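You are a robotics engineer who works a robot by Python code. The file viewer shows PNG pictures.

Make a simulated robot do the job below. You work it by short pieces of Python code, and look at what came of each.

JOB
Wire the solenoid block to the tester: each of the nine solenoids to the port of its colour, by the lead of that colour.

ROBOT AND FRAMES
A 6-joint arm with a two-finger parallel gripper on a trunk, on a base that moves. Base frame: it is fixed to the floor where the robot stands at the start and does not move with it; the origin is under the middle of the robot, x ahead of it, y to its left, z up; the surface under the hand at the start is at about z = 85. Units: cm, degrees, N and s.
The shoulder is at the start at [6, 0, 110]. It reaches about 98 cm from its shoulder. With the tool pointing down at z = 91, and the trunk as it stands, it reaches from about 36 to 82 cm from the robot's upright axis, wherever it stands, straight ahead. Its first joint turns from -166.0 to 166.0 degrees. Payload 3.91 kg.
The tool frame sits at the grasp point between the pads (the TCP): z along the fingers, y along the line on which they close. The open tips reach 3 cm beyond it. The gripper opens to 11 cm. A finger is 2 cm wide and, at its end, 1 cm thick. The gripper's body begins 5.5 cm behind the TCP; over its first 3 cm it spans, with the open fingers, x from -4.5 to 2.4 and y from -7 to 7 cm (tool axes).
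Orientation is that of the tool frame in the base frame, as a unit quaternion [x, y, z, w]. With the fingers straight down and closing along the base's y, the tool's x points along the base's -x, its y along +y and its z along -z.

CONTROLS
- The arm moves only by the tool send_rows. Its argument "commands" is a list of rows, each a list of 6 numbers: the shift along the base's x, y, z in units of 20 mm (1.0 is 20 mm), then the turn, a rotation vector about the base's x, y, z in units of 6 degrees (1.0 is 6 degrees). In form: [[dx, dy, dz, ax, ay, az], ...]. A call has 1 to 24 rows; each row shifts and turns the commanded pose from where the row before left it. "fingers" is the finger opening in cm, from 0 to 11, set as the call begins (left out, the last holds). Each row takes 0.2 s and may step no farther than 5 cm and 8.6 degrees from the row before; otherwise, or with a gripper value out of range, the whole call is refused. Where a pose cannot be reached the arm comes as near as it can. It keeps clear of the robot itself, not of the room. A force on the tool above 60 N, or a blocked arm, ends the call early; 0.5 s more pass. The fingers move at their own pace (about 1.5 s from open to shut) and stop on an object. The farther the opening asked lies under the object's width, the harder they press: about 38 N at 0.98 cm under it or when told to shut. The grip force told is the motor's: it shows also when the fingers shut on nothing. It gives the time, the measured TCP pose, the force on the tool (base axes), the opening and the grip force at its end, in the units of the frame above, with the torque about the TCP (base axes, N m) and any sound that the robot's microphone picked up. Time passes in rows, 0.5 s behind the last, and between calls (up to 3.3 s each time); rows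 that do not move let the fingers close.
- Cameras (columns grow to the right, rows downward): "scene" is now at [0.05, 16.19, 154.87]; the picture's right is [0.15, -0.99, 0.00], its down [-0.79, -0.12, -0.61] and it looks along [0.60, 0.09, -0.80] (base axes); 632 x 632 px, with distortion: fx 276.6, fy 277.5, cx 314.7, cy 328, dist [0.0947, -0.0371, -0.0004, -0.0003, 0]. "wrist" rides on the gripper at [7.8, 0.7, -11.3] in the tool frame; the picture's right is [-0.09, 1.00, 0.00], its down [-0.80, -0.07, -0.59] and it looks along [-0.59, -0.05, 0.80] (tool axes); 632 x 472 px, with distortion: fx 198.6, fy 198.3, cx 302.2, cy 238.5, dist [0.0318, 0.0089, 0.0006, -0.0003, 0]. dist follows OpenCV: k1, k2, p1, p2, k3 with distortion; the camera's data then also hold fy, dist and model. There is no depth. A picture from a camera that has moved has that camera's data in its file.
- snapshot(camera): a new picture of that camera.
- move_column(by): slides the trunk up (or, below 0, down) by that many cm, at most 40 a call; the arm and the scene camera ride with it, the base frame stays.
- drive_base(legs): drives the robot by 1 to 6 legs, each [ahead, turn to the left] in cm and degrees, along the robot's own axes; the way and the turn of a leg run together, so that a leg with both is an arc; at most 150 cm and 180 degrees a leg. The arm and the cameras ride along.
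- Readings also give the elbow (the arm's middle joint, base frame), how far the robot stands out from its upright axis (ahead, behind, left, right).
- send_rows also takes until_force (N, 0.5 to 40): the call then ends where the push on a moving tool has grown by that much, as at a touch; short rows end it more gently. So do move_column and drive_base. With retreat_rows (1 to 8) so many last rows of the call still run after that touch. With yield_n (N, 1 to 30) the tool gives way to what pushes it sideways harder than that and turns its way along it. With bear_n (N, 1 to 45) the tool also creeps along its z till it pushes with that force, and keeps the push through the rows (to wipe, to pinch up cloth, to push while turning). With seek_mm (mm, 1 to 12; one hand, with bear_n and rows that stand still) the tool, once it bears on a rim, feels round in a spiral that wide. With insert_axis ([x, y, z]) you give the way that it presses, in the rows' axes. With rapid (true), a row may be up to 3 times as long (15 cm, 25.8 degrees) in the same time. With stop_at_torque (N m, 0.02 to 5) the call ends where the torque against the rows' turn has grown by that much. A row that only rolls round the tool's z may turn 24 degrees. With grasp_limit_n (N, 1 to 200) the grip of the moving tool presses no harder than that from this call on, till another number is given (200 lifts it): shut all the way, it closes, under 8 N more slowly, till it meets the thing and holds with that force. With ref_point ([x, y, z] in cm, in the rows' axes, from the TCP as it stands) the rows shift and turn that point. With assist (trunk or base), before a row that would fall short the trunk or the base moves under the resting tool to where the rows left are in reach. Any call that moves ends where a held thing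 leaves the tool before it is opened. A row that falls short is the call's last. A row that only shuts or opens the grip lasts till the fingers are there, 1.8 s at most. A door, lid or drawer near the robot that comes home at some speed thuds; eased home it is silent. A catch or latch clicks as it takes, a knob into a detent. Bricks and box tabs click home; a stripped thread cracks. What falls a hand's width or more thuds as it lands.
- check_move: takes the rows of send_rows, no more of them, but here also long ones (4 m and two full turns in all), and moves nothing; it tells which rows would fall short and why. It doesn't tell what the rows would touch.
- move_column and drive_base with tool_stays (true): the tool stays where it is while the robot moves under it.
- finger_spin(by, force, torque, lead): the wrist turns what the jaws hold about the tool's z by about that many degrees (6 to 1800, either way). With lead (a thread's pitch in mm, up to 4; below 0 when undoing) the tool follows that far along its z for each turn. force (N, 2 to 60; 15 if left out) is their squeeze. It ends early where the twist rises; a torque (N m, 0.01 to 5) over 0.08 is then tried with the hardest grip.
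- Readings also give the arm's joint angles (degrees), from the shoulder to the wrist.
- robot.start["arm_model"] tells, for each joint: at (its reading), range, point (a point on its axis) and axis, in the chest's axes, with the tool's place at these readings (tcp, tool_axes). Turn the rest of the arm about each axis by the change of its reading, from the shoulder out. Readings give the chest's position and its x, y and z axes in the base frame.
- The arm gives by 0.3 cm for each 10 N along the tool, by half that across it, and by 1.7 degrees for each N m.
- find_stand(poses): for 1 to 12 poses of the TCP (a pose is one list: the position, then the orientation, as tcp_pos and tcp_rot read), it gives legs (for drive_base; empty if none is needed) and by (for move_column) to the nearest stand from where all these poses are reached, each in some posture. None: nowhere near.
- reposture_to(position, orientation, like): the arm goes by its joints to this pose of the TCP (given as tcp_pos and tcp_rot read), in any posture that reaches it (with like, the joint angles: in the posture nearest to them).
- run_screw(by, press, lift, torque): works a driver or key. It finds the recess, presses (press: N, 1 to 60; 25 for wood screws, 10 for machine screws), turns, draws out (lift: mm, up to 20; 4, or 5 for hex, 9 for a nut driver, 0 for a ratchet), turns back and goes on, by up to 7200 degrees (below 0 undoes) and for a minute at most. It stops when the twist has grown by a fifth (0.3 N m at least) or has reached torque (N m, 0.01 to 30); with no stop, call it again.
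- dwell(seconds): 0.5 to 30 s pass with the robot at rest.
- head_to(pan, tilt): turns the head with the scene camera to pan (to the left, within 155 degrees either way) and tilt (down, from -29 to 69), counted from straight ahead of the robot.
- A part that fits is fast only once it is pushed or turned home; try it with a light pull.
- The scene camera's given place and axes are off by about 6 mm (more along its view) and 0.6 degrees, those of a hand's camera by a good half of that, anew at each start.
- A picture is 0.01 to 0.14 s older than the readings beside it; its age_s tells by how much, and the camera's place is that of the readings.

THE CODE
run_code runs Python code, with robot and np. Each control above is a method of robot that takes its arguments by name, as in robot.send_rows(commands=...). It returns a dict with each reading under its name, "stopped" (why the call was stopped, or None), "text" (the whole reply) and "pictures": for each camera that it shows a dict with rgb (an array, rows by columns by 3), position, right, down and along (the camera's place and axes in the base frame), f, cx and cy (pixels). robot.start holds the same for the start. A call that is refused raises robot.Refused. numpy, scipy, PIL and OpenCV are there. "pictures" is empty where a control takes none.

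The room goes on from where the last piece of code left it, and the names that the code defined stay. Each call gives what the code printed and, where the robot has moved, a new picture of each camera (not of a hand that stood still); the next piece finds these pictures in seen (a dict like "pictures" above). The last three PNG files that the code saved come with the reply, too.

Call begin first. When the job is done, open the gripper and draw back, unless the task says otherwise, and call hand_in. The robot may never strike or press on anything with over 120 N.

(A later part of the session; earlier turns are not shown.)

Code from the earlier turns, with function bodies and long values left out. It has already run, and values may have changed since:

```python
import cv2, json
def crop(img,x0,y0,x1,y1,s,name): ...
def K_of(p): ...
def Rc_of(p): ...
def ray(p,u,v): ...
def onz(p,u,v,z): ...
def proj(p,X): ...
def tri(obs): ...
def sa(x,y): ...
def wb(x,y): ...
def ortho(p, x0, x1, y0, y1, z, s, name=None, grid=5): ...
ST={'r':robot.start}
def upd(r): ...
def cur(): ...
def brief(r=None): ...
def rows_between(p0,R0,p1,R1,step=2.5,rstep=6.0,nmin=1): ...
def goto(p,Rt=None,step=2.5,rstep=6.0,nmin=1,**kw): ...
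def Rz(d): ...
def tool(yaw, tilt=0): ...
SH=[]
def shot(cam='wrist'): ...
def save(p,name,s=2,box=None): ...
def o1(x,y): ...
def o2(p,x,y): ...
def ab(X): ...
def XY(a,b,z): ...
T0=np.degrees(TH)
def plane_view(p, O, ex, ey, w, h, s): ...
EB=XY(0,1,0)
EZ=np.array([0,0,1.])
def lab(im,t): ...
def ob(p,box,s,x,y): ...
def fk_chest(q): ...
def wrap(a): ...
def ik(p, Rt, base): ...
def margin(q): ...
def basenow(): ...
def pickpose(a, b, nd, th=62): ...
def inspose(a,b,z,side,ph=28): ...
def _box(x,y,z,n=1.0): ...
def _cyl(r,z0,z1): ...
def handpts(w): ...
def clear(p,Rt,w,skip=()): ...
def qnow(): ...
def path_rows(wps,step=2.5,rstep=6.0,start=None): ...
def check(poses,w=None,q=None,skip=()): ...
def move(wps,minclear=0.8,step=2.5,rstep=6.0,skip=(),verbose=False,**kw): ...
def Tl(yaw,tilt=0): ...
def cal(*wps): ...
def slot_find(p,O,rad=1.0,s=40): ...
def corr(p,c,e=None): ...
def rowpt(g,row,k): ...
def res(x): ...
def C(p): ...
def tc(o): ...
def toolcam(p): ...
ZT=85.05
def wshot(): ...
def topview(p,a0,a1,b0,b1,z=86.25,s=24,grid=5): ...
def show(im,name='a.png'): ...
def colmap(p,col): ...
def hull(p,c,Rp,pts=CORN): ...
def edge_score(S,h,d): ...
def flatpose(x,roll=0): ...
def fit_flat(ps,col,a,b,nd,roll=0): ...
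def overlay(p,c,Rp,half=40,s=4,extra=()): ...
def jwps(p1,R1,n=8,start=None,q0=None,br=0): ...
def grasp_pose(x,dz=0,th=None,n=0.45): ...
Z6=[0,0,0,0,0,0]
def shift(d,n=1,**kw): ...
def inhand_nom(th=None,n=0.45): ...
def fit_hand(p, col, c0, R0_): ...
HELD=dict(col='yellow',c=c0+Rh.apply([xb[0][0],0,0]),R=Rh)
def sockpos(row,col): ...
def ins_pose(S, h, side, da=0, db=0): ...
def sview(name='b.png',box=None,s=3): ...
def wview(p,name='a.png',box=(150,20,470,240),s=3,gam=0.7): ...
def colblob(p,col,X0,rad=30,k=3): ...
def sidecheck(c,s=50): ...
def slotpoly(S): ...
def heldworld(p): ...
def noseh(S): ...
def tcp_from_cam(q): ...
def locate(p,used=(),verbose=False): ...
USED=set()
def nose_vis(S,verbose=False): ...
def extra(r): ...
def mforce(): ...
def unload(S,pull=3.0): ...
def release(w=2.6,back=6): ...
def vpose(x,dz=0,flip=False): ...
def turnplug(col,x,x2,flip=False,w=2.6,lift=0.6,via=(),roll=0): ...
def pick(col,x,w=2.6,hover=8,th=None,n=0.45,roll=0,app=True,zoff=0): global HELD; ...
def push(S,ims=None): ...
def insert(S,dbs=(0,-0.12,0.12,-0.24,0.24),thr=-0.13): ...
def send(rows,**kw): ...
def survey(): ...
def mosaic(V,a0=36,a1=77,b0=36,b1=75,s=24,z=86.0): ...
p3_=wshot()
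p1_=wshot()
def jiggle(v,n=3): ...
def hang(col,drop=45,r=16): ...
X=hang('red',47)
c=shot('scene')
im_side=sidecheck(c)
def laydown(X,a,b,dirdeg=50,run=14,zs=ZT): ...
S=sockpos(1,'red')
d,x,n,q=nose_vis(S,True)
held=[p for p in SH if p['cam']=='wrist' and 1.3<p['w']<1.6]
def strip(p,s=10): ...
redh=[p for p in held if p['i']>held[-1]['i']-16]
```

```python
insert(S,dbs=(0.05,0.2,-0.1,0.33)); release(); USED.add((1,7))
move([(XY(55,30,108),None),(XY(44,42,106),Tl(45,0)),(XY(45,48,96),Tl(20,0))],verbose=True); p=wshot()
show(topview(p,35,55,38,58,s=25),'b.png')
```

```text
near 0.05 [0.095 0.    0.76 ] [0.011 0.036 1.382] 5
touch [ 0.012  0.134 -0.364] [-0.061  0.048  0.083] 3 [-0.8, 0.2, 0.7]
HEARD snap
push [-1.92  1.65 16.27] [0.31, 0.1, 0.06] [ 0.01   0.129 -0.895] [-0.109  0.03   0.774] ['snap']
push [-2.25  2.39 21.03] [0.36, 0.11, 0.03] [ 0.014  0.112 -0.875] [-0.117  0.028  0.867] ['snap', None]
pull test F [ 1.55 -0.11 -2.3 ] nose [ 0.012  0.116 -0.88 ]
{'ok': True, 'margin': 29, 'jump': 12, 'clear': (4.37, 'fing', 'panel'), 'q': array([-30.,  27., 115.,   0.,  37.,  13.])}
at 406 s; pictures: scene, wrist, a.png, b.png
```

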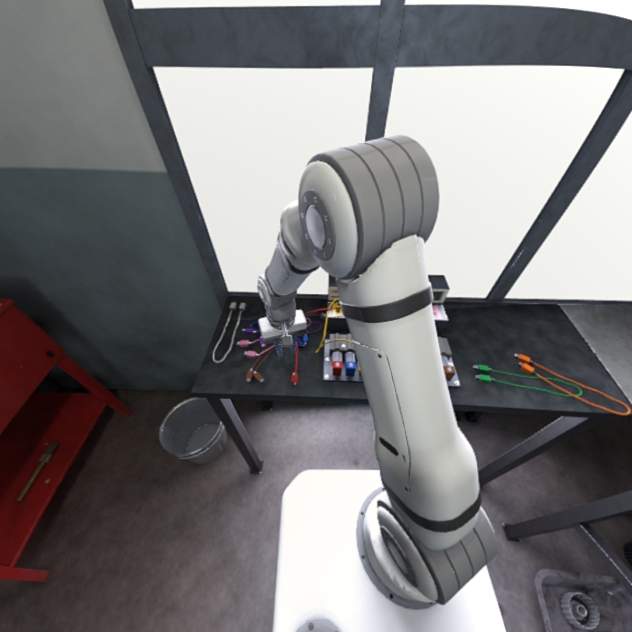

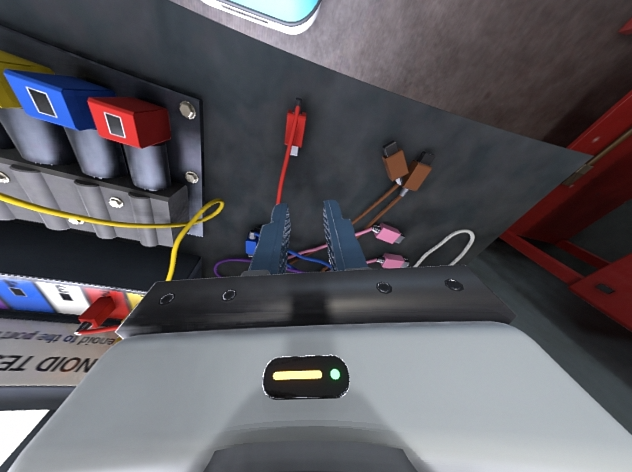

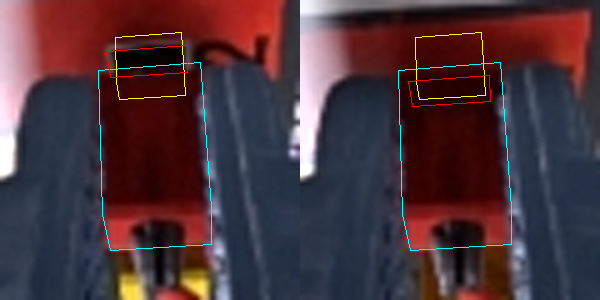

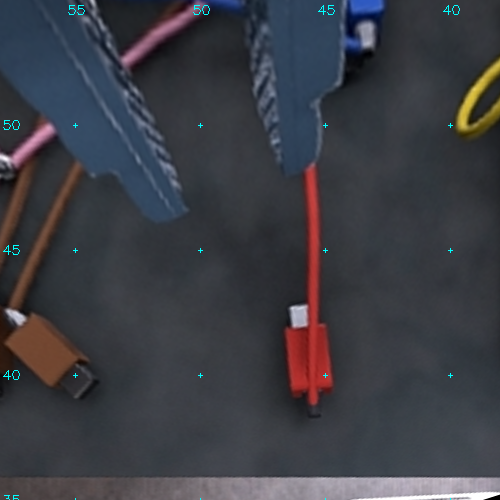

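```python
move([(XY(45.3,45.6,93),Tl(0,0))],fingers=2.6); p=wshot(); im1=topview(p,35,52,38,55,s=25)
move([(XY(45.3,45.6,88.4),Tl(0,0))],minclear=0,step=1.0,until_force=5)
r=send([Z6]*3,fingers=0.1); brief()
wp=[(XY(45.3+4.4*(1-np.cos(t)),45.6+2.2*max(0,t-1.2)/1.94,88.4+4.2*np.sin(t)),Tl(20*t/np.pi,0)) for t in np.linspace(0,np.pi,9)[1:]]
move(wp[:4],minclear=0,step=0.7); p2_=wshot()
move(wp[4:],minclear=0,step=0.7); p=wshot()
show(np.hstack([im1,topview(p2_,35,52,38,55,s=25),topview(p,38,55,38,55,s=25)]))
```

```text
t 410.5 pos [35.24, 53.69, 88.34] rot [-0.101, 0.995, 0.002, 0.0] F [0.6, 1.1, 0.3] M [0.01, 0.0, 0.0] w 0.22 g 38.2 q [-26.9, 35.4, 0.0, 118.4, 0.5, 26.1, 29.5] stop None {}
OFF TARGET 0.8404331333540683 0.5205982301893134 time: 416.4
tcp_pos: [43.4, 57.73, 89.23]
tcp_rot: [-0.273, 0.962, -0.003, 0.003]
wrist_force: [0.0, -0.6, 0.9]
moment: [0.0, -0.01, 0.01]
width: 0.23
grasp_force: 38.1
joint angles: [-24.6, 42.3, 0.0, 101.0, -0.6, 36.6, 8.0]
elbow: [23.63, 41.95, 136.9]
joints allow a turn about the tool's z of: [160.0, -180.0]
trunk travel left (down, up): [-52.5, 8.5]
robot x, y, heading: [-4.99, 21.37, 14.4]
stands out: [61.6, 26.0, 28.9, 26.3]
chest position: [-4.91, 21.61, 109.95]
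chest axes: [[0.9677, 0.2522, 0.0007], [-0.2522, 0.9677, 0.0001], [-0.0006, -0.0003, 1.0]]
head pan, tilt: [0.0, 47.9]
at 417 s; pictures: scene, wrist, a.png
```

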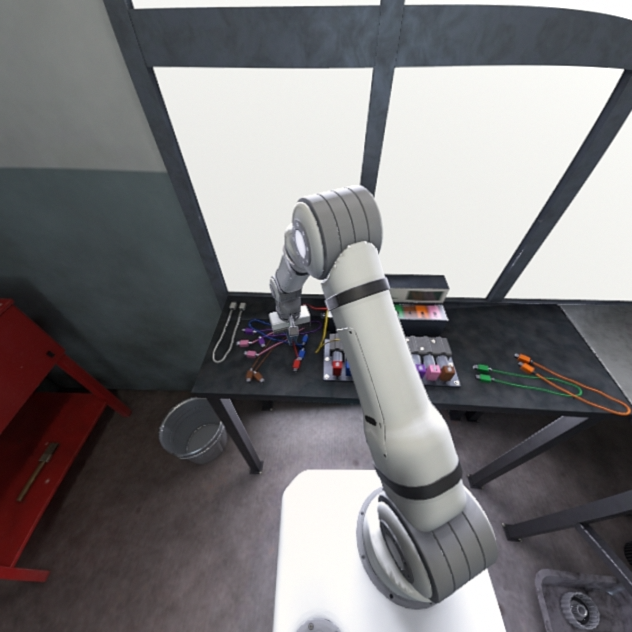

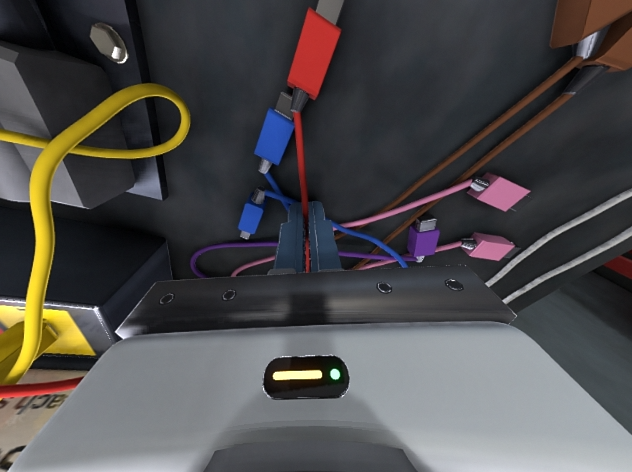

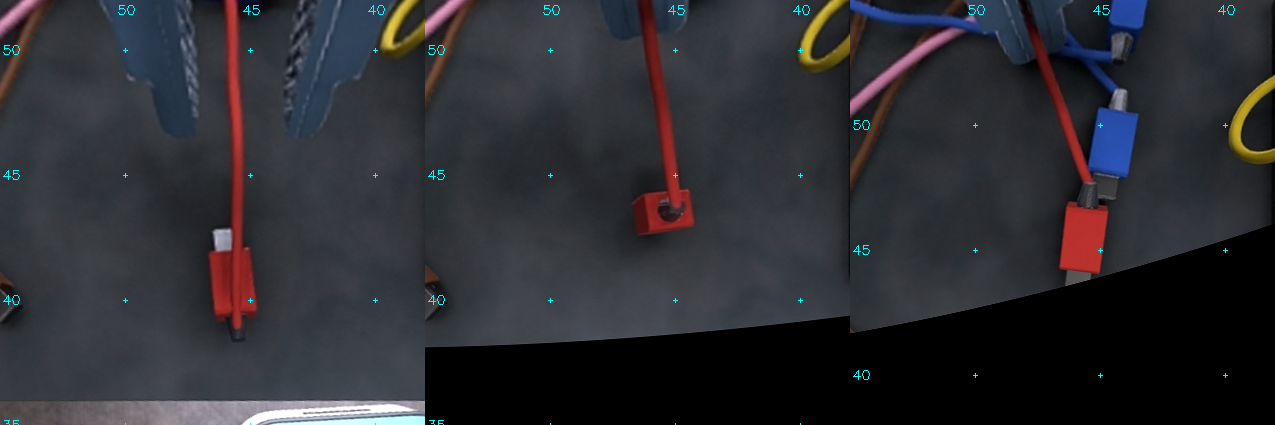

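```python
send([Z6]*3,fingers=2.0); shift([0,0,6],4); move([(XY(47,46,95),Tl(0,0))]); p=wshot()
x,sc=fit_flat(p,'red',45.5,45.7,172); print(x,sc); show(overlay(p,*flatpose(x),half=60),'c.png')
xx,p=turnplug('red',x,np.array([42.6,46,208]))
move([(XY(45,48,100),None)])
pick('red',xx,n=0.35)
```

```text
[ 45.683  45.632 171.233] 0.6613408327102661
refit [ 45.807  45.547 171.434] 0.5954259037971497
width 1.47
now [ 42.307  45.768 204.444] 0.5785959959030151
{'ok': True, 'margin': 9, 'jump': 4, 'clear': (7.61, 'fing', 'block'), 'q': array([-27.,  56.,  79.,   5., 106.,   4.])}
refit [ 42.243  45.87  205.068] 0.59
refit [ 42.234  45.781 205.326] 0.6
dz at touch 0.01 True
width 1.47
in hand (array([-0.12 ,  0.035, -0.317]), np.float64(0.6012586355209351)) width 1.47
at 446 s; pictures: scene, wrist, c.png, a.png
```

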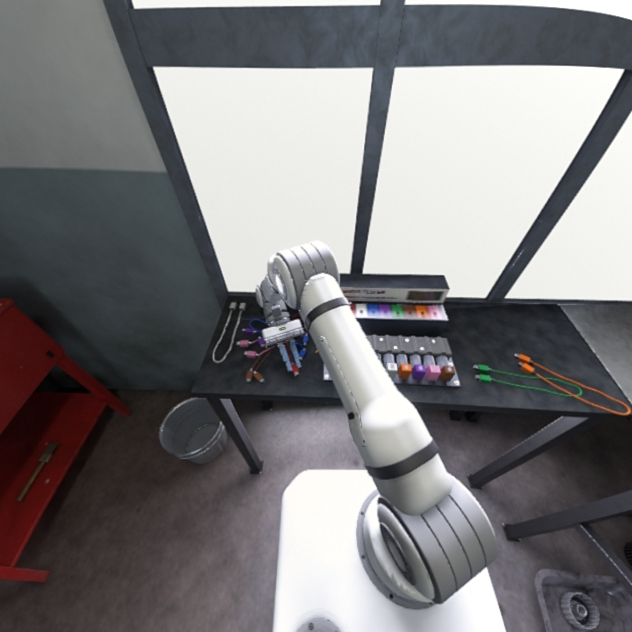

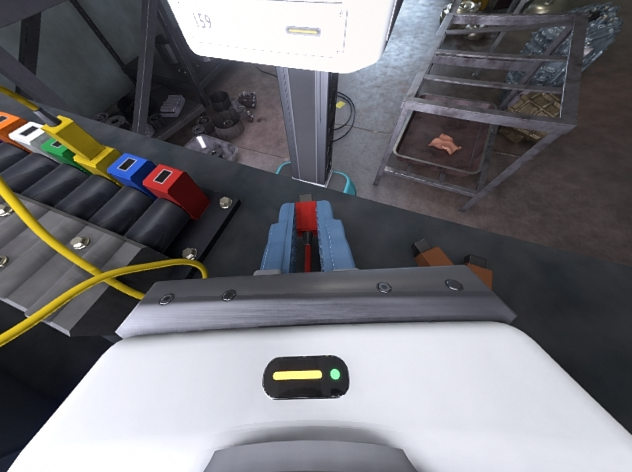

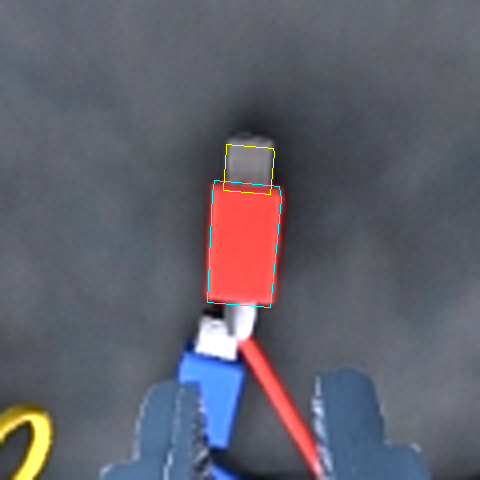

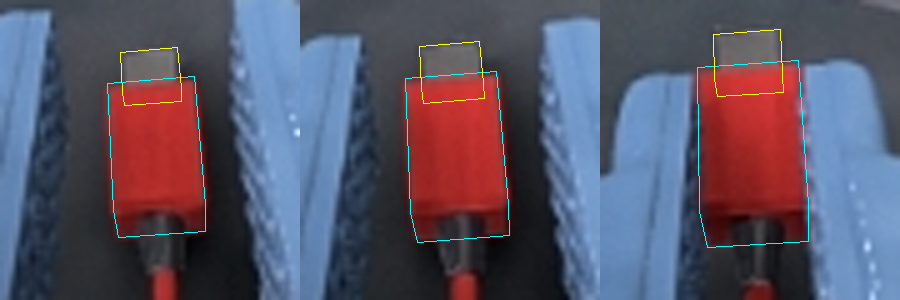

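```python
S=sockpos(0,'red')
move([(cur()[0]+EZ*12,None)])
move(jwps(*ins_pose(XY(42,37,90.4),12,-1),n=12),verbose=True,step=1.5,rstep=5)
move([ins_pose(S,8,-1,da=-1.5),ins_pose(S,2,-1,da=-1.0),ins_pose(S,1.1,-1)],step=1.0,verbose=True)
d,x,n,q=nose_vis(S,True); print(d,x,n,ST['r']['wrist_force'])
show(overlay(q,*heldworld(q),half=40,s=5,extra=[slotpoly(S)])); sview(s=4,box=(190,240,440,400));
```

```text
{'ok': True, 'margin': 5, 'jump': 5, 'clear': (9.55, 'wrist', 'wall'), 'q': array([  -2.,    7.,  130.,   39.,   48., -113.])}
{'ok': True, 'margin': 13, 'jump': 2, 'clear': (2.33, 'fing', 'socks'), 'q': array([   3.,   22.,  132.,   51.,   37., -134.])}
[(0, 7), (0, 8)] [ 0.06  -0.013  0.004  0.014 -0.039 -0.076] 0.1314746451456017
[-0.015 -0.05   1.26 ] [-0.064  0.075 -0.043] 2 [0.0, -0.3, 0.4]
at 458 s; pictures: scene, wrist, a.png, b.png
```

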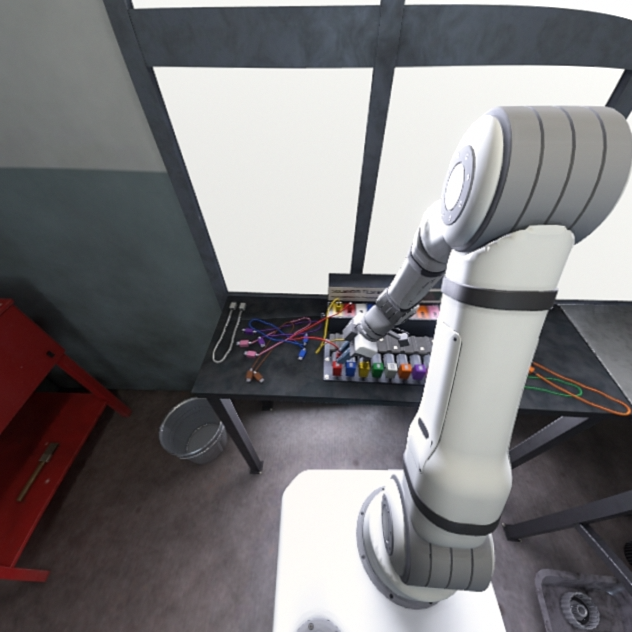

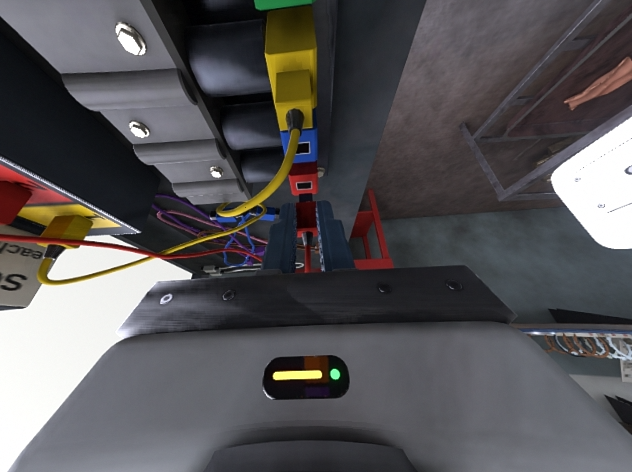

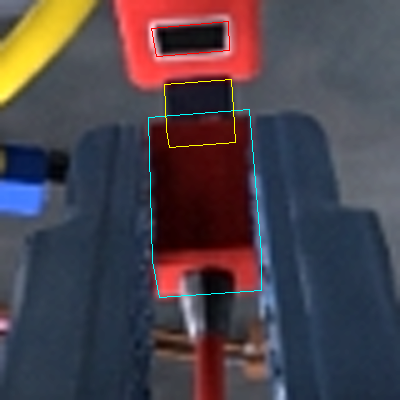

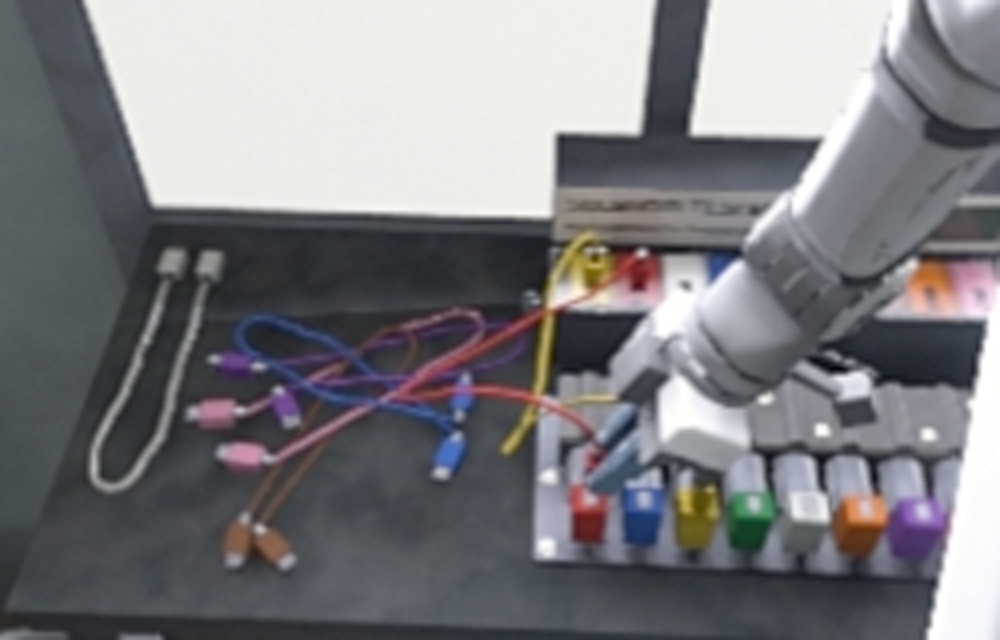

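```python
insert(S,dbs=(-0.1,0.02,-0.22,0.14)); release(); USED.add((0,8))
def survey(views=[(65,55,101,90,0),(62,66,99,90,0),(48,60,101,90,0),(50,47,103,0,0)]):
    V=[]
    move([(cur()[0]*[1,1,0]+[0,0,max(cur()[0][2],111)],None)])
    move(jwps(XY(54,54,111),Tl(90,0),n=5))
    for a,b,z,yaw,t in views:
        move([(XY(a,b,z),Tl(yaw,t))]); V.append(wshot())
    return V
V=survey(); show(mosaic(V,a1=72,b1=70),'b.png')
```

```text
near -0.1 [ 0.051 -0.095  0.634] [-0.06  -0.014 -1.202] 1
touch [ 0.008 -0.014  0.137] [-0.033  0.088  0.445] 0 [-0.1, 0.2, 2.0]
near 0.02 [-0.162  0.097  0.465] [-0.039  0.042 -0.019] 0
touch [ 0.134  0.047 -0.233] [-0.032  0.066  0.979] 0 [-0.6, 1.1, 0.5]
HEARD snap
push [-0.12  0.67  0.76] [0.01, 0.02, 0.0] [-0.002  0.057 -0.972] [-0.057  0.026 -0.796] ['snap']
push [-0.78  0.72  6.72] [0.07, 0.01, 0.02] [ 0.013  0.032 -0.816] [-0.084  0.059  0.623] ['snap', None]
push [-0.68  0.98 12.41] [0.21, 0.01, 0.01] [ 0.014  0.113 -0.87 ] [-0.055 -0.014 -1.301] ['snap', None, None]
push [-2.87  0.76 17.86] [0.31, 0.11, 0.04] [-0.006 -0.02  -0.866] [-0.071  0.082  0.389] ['snap', None, None, None]
push [-1.24  1.65 23.38] [0.39, 0.07, -0.04] [ 0.07   0.019 -1.011] [-0.061  0.089  0.656] ['snap', None, None, None, None]
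pull test F [-2.34 -0.68 -3.13] nose [ 0.101  0.085 -0.999]
at 498 s; pictures: scene, wrist, a.png, b.png
```

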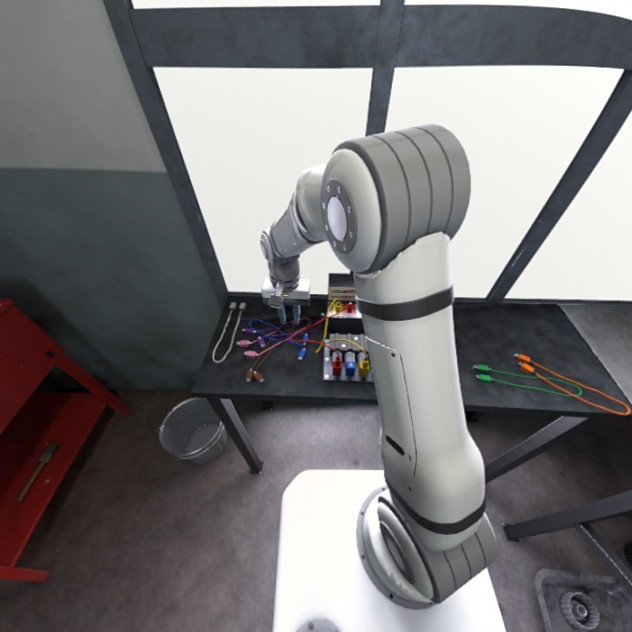

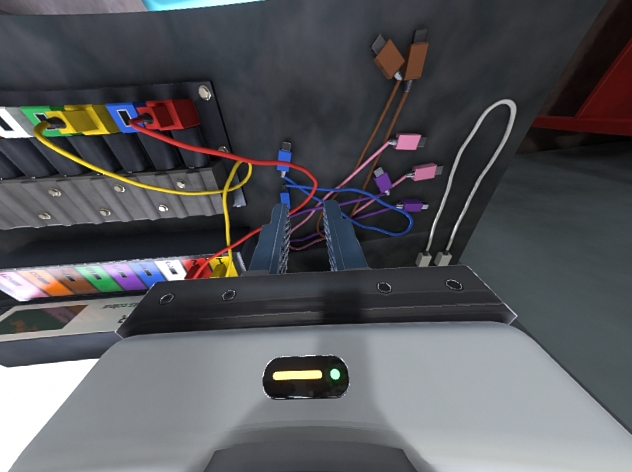

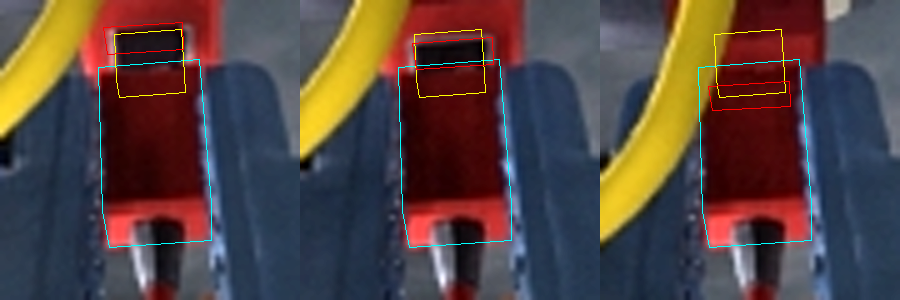

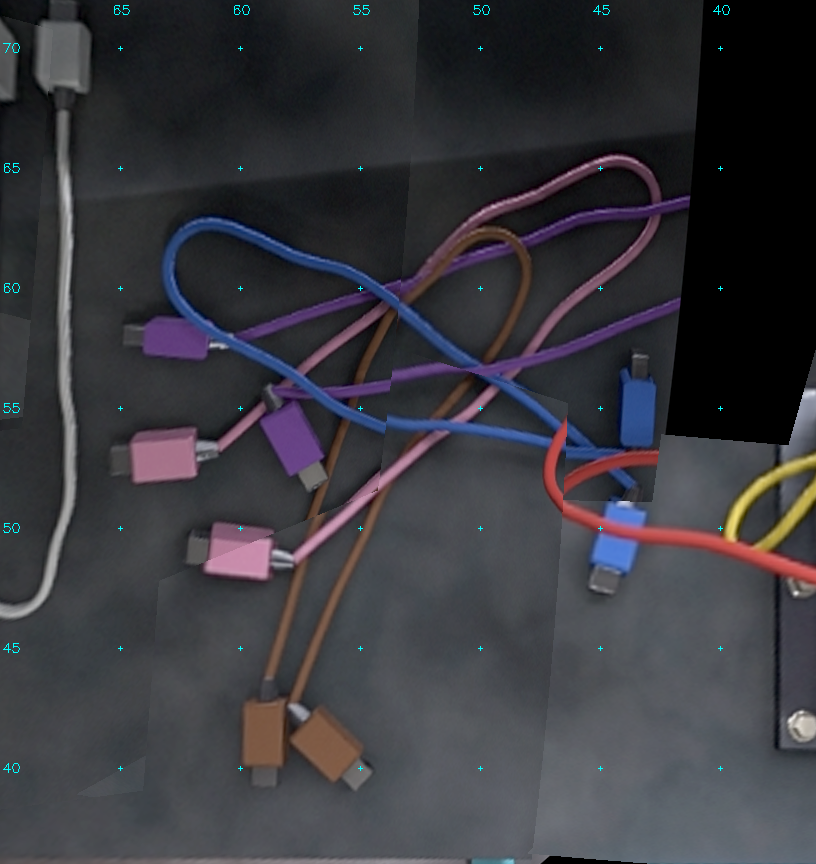

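```python
x,sc=fit_flat(V[3],'blue',49.6,44.3,165); print(x,sc)
move([(XY(41,47,101),Tl(-15,0))],fingers=2.6)
move([(XY(41.5,46.5,90.2),Tl(-15,0))])
move([vpose(x,1.8)],step=1.0,until_force=4); brief()
p=wshot(); xx,sc=fit_flat(p,'blue',*x); print(xx,sc); show(overlay(p,*flatpose(xx),half=60)); sview(s=4,box=(220,260,400,400));
```

```text
[ 49.701  44.226 164.934] 0.5036478042602539
t 504.4 pos [39.58, 53.09, 90.01] rot [0.033, 0.999, 0.002, -0.003] F [-0.4, 0.1, -0.2] M [0.01, 0.0, 0.0] w 2.6 g 0.1 q [-23.0, 35.9, 0.0, 112.8, 0.7, 31.4, 40.7] stop None {}
[ 49.651  44.3   161.993] 0.5497452020645142
at 504 s; pictures: scene, wrist, a.png, b.png
```

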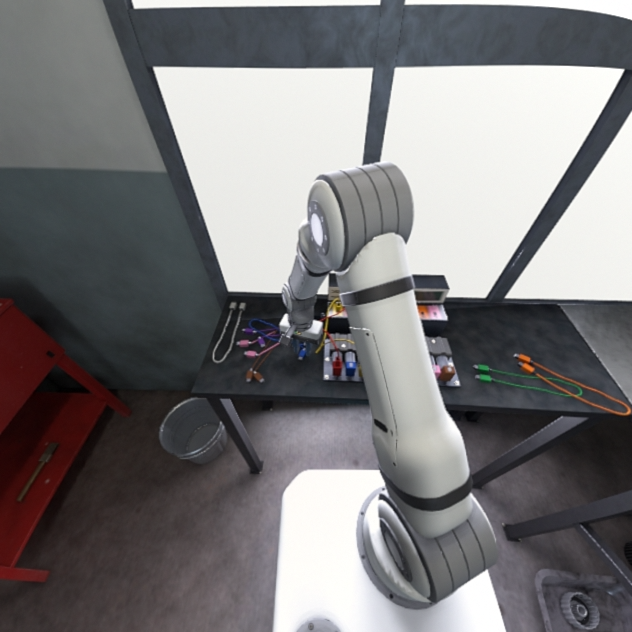

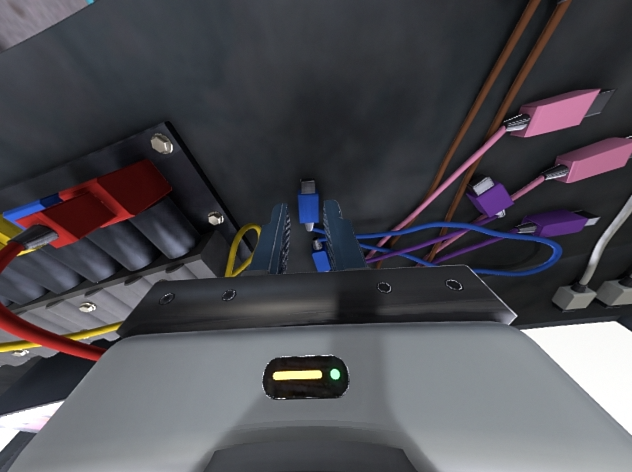

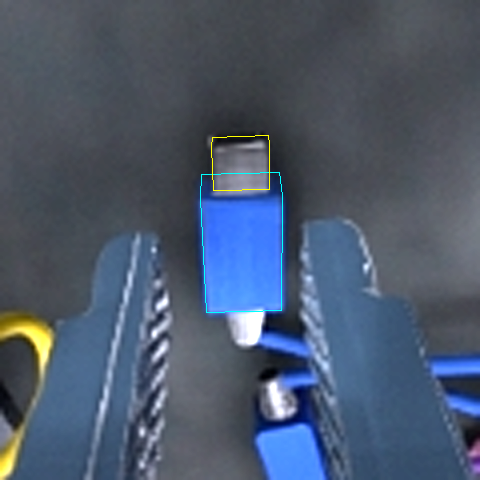

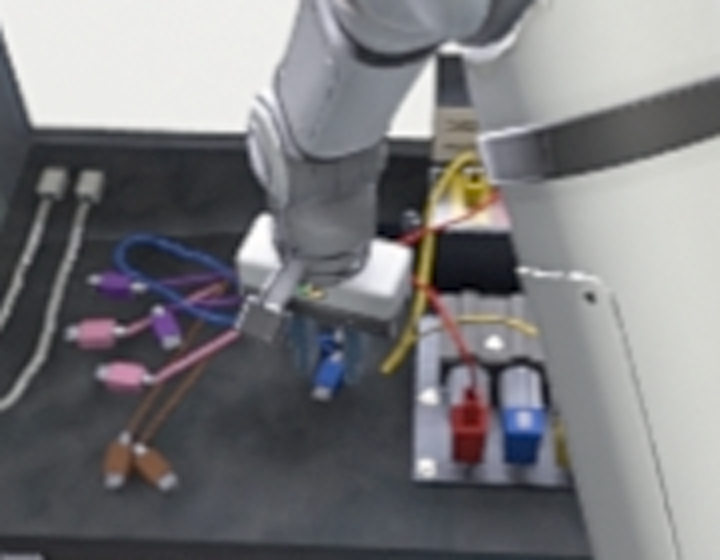

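```python
def vgrab(x,flip=False):
    move([vpose(x,0.45,flip)],minclear=0,step=1); goto(*vpose(x,0,flip),step=0.15,until_force=4)
    r=send([Z6]*3,fingers=0); print('width',r['width'])
def vplace(col,x2,flip=False,lift=0.6,via=(),w=2.6,roll=0):
    shift([0,0,lift],max(2,int(lift)))
    move(list(via)+[vpose(x2,lift,flip)],minclear=0.2,step=1.0,rstep=5)
    if lift>1: move([vpose(x2,0.6,flip)],minclear=0,step=1.0)
    goto(*vpose(x2,-0.05,flip),step=0.15,until_force=4)
    send([Z6]*3,fingers=w); shift([0,0,5],4)
    p=wshot(); xx,sc=fit_flat(p,col,*x2,roll=roll); print('now',xx,sc); return xx,p
vgrab(xx); xx,p=vplace('blue',np.array([42.6,47,212]))
move([(XY(43,49,102),None)]); sview(s=4,box=(220,260,400,400))
pick('blue',xx,n=0.35)
```

```text
width 1.48
now [ 42.886  47.047 211.717] 0.5455271601676941
{'ok': True, 'margin': 7, 'jump': 4, 'clear': (8.15, 'fing', 'table'), 'q': array([-30.,  58.,  76.,   1., 108.,   1.])}
refit [ 42.301  46.902 211.54 ] 0.64
refit [ 42.509  46.853 212.579] 0.61
dz at touch -0.05 True
width 1.48
in hand (array([-0.173,  0.043,  0.02 ]), np.float64(0.5939710736274719)) width 1.48
at 529 s; pictures: scene, wrist, b.png, a.png
```

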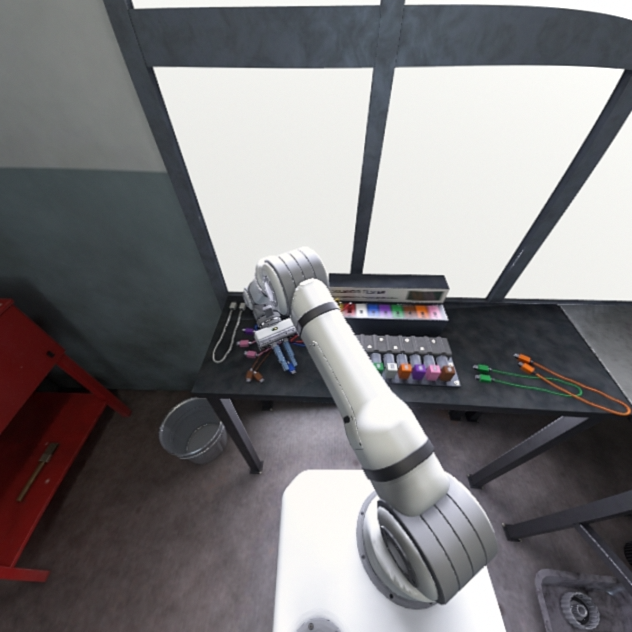

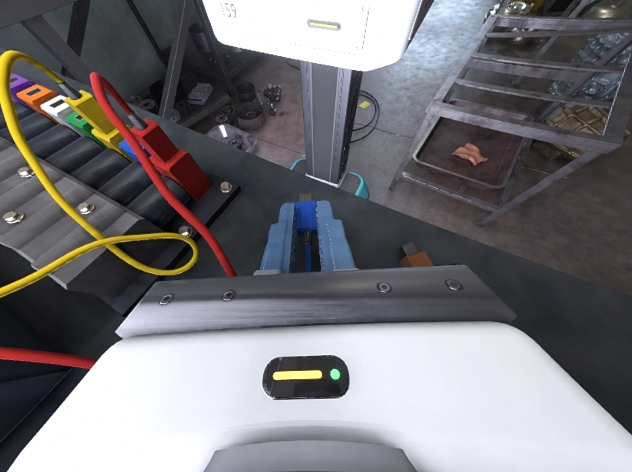

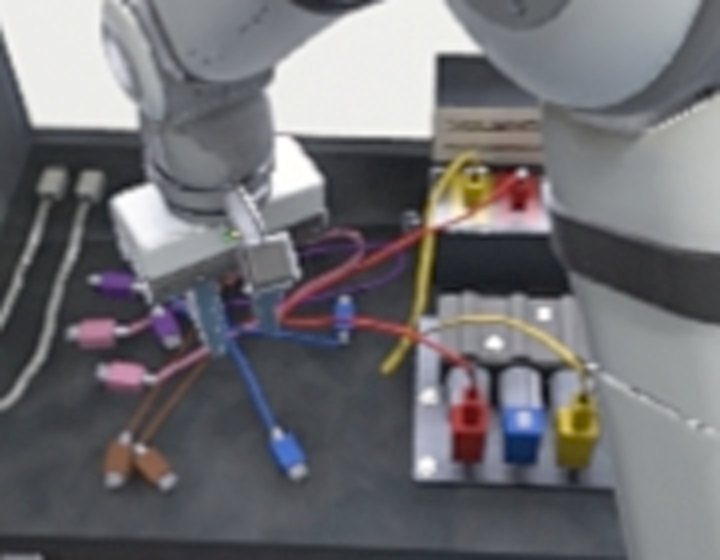

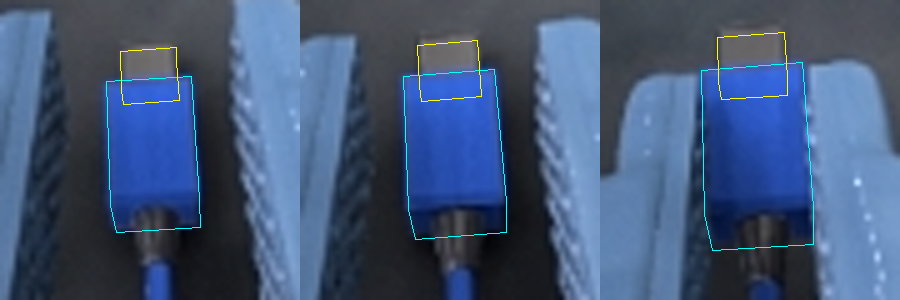

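```python
move([(XY(45,52,101),None)],step=1.2)
move(jwps(XY(53,54,112),Tl(90,5),n=10),step=1.2,rstep=5,verbose=True); p1_=wshot()
move([(XY(54,54,124),None)],step=1.0); p2_=wshot()
move([(XY(53,54,136),None)],step=1.0); p3_=wshot(); brief()
show(np.hstack([wview(q,None,(220,30,390,210),3) for q in (p1_,p2_,p3_)]))
sview(s=4,box=(200,250,400,400));
```

```text
Traceback (most recent call last):
  File "code57", line 2, in <module>
    move([(XY(45,52,101),None)],step=1.2)
    ~~~~^^^^^^^^^^^^^^^^^^^^^^^^^^^^^^^^^
  File "code14", line 48, in move
    if not c['ok'] or c['clear'][0]<minclear: raise RuntimeError('path refused '+str(c))
                                              ^^^^^^^^^^^^^^^^^^^^^^^^^^^^^^^^^^^^^^^^^^
RuntimeError: path refused {'ok': False, 'margin': -1, 'jump': 1, 'clear': (4.13, 'fing', 'table'), 'q': array([-32.,  56.,  70.,   3., 116.,   3.])}
at 529 s; pictures: none, as the robot has not moved
```

```python
move([(XY(44,51,101),Tl(32,-45))],step=1.2)
move(jwps(XY(53,54,112),Tl(90,5),n=10),step=1.2,rstep=5,verbose=True); p1_=wshot()
move([(XY(54,54,124),None)],step=1.0); p2_=wshot()
move([(XY(53,54,136),None)],step=1.0); p3_=wshot(); brief()
show(np.hstack([wview(q,None,(220,30,390,210),3) for q in (p1_,p2_,p3_)]))
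sview(s=4,box=(200,250,400,400));
```

```text
{'ok': True, 'margin': 20, 'jump': 3, 'clear': (13.58, 'fing', 'table'), 'q': array([-29.,  26.,  89.,   5.,  63., -60.])}
t 541.6 pos [41.05, 63.53, 136.07] rot [0.772, -0.634, -0.033, -0.028] F [0.1, 0.3, -0.7] M [-0.05, -0.01, 0.01] w 1.48 g 37.7 q [-29.0, 25.9, 0.0, 50.6, 4.2, 100.7, -56.9] stop None {}
at 543 s; pictures: scene, wrist, a.png, b.png
```

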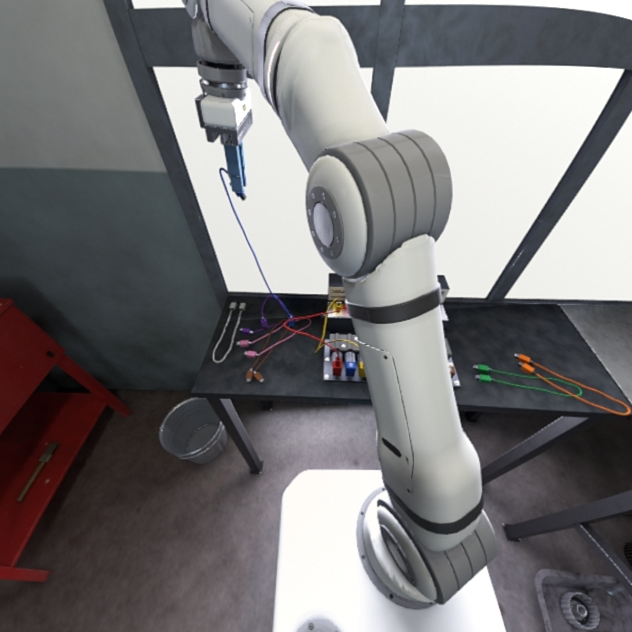

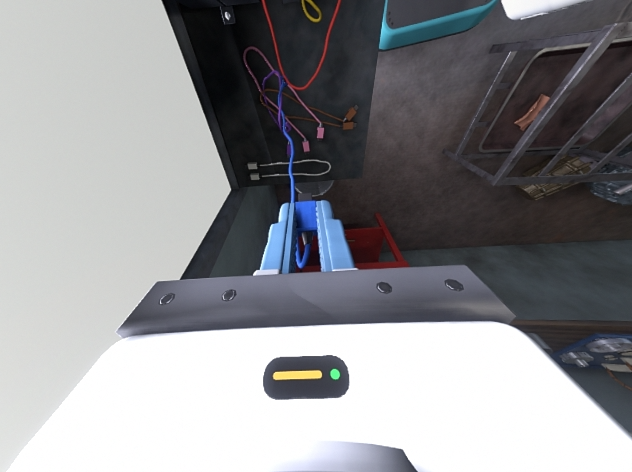

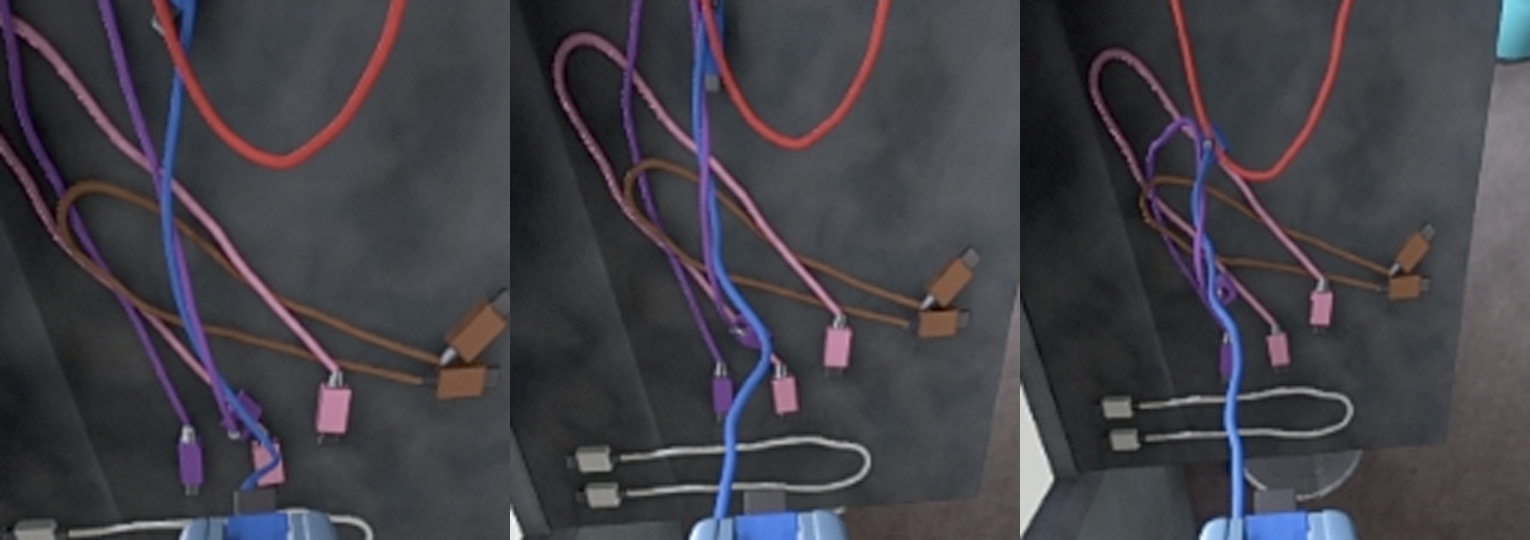

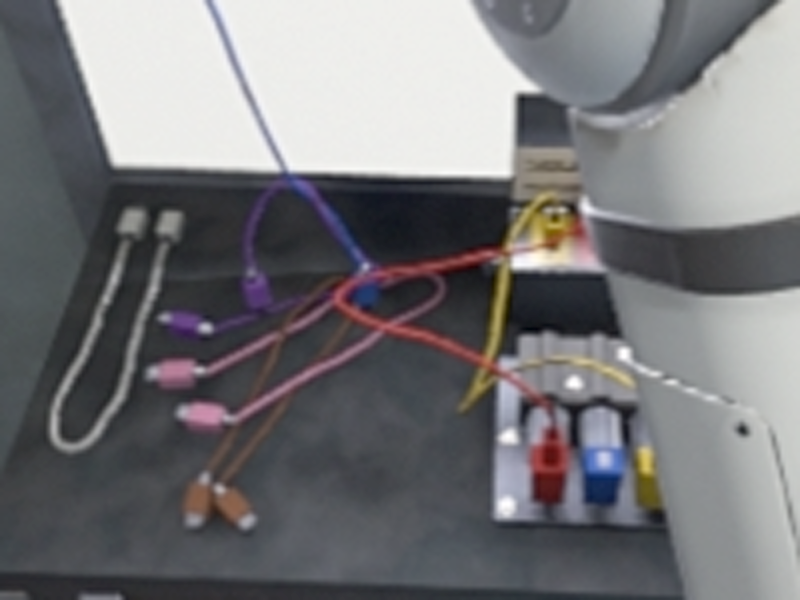

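```python
p=wshot(); c=shot('scene')
show(np.hstack([wview(p,None,(245,55,325,165),8),wview(c,None,(240,260,330,370),8)]))
```

```text
at 544 s; pictures: a.png
```

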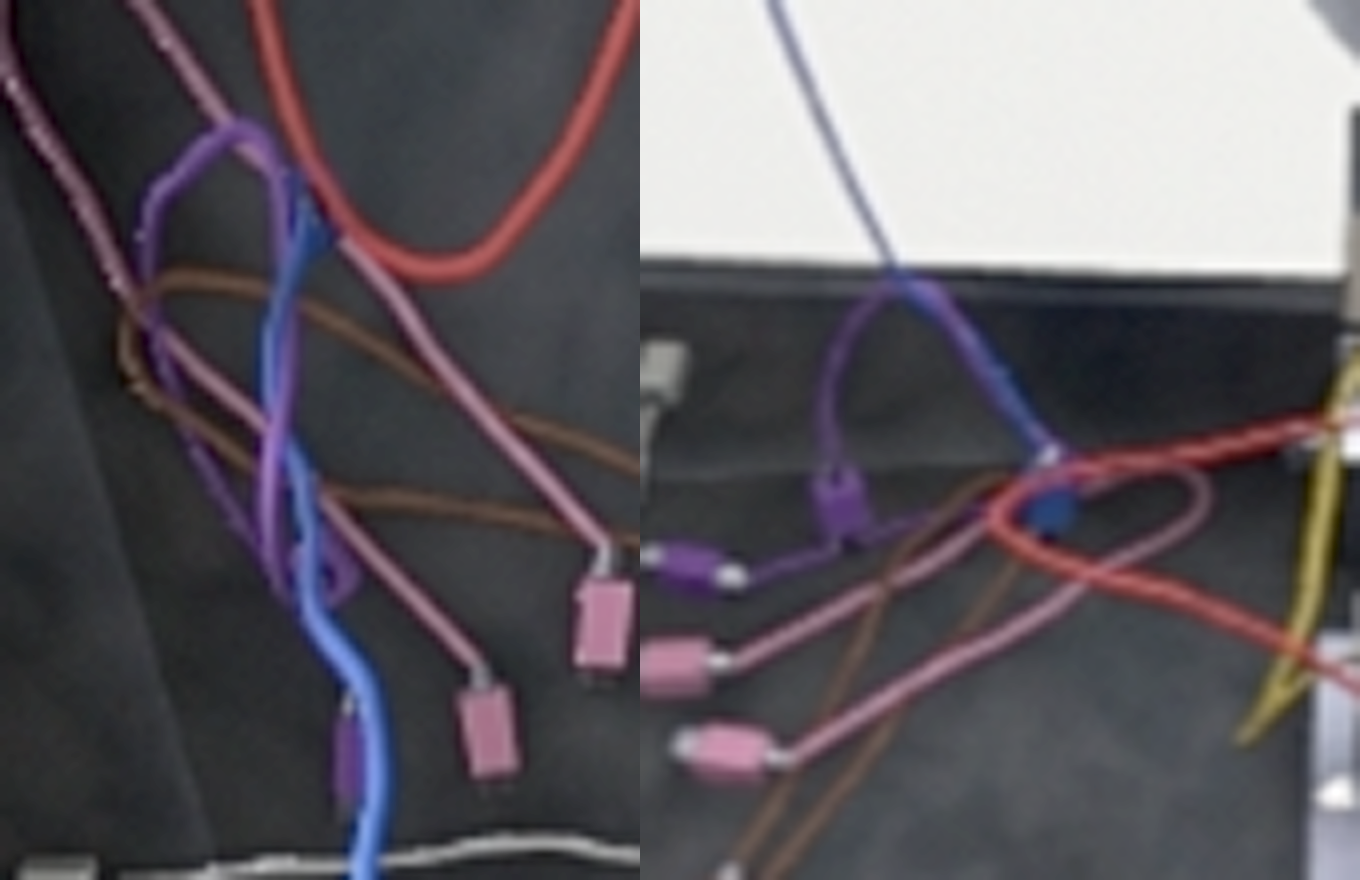

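```python
jiggle([0,0,-2.5],5); p=wshot(); c=shot('scene')
i1=np.hstack([wview(p,None,(245,55,325,165),5),wview(c,None,(240,260,330,370),5)])
move([(XY(55,50,136),None)],step=1.0); jiggle([0,0,-2.5],5); upd(robot.dwell(seconds=1)); p=wshot(); c=shot('scene')
show(np.vstack([i1,np.hstack([wview(p,None,(245,55,325,165),5),wview(c,None,(240,260,330,370),5)])]))
```

```text
at 552 s; pictures: scene, wrist, a.png
```

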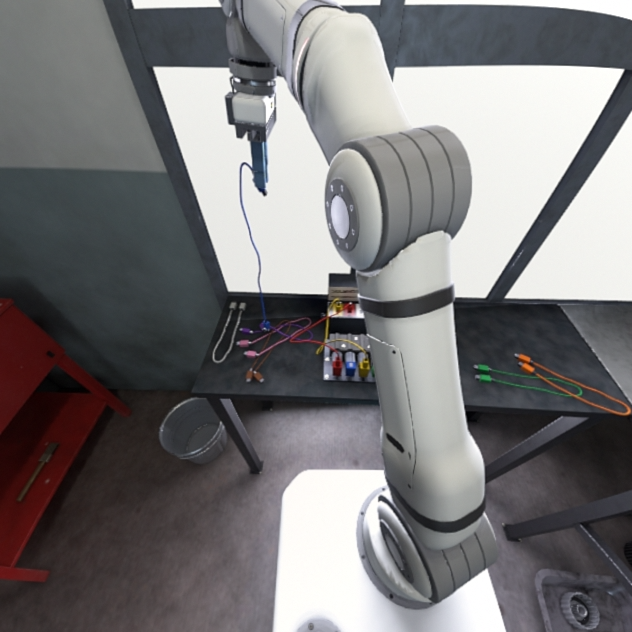

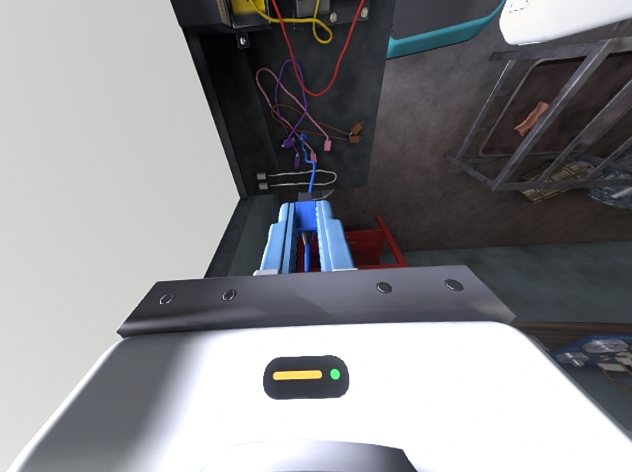

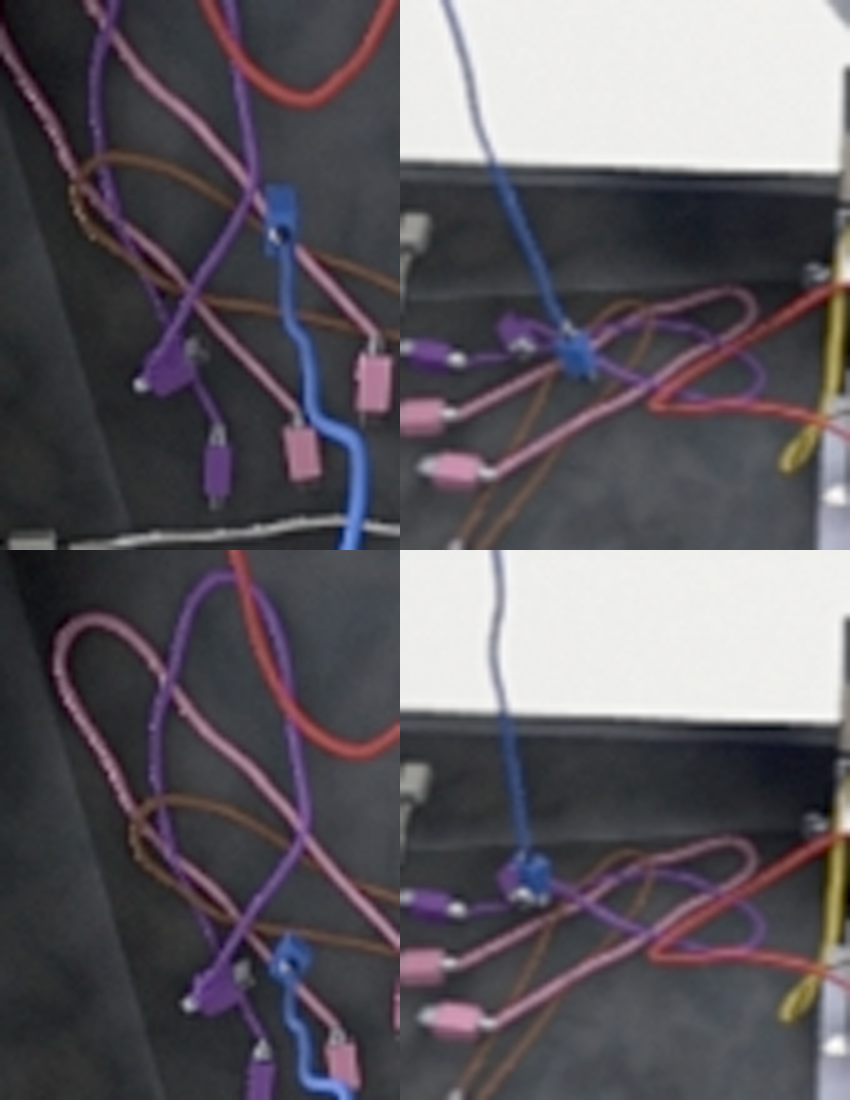

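```python
def laydown(X,a,b,dirdeg=50,zs=ZT,tail=6):
    rel=ab(X-cur()[0]); P0=XY(a-rel[0],b-rel[1],cur()[0][2]); move([(P0,None)],step=0.7); upd(robot.dwell(seconds=1.5))
    P1=P0.copy(); P1[2]=zs+2.2-rel[2]; move([(P1,None)],step=0.8)
    d=Rz(T0+dirdeg).apply([1,0,0])
    move([(P1+d*7-EZ*0.9,None),(P1+d*13-EZ*4.0,None),(P1+d*(13+tail*.4)-EZ*(4+tail),None)],step=0.8)
move([(XY(52,50,141),Tl(90,12)),(XY(42,44,141),Tl(90,12))],step=0.7,rstep=2); upd(robot.dwell(seconds=2))
X=hang('blue',43)
```

```text
hanging at [43.187 49.404 98.97 ] rel [  1.258   5.328 -41.94 ] [0.03 0.03]
in hand (array([0.05 , 0.081, 0.17 ]), np.float64(0.5447572469711304))
at 563 s; pictures: scene, wrist, a.png
```

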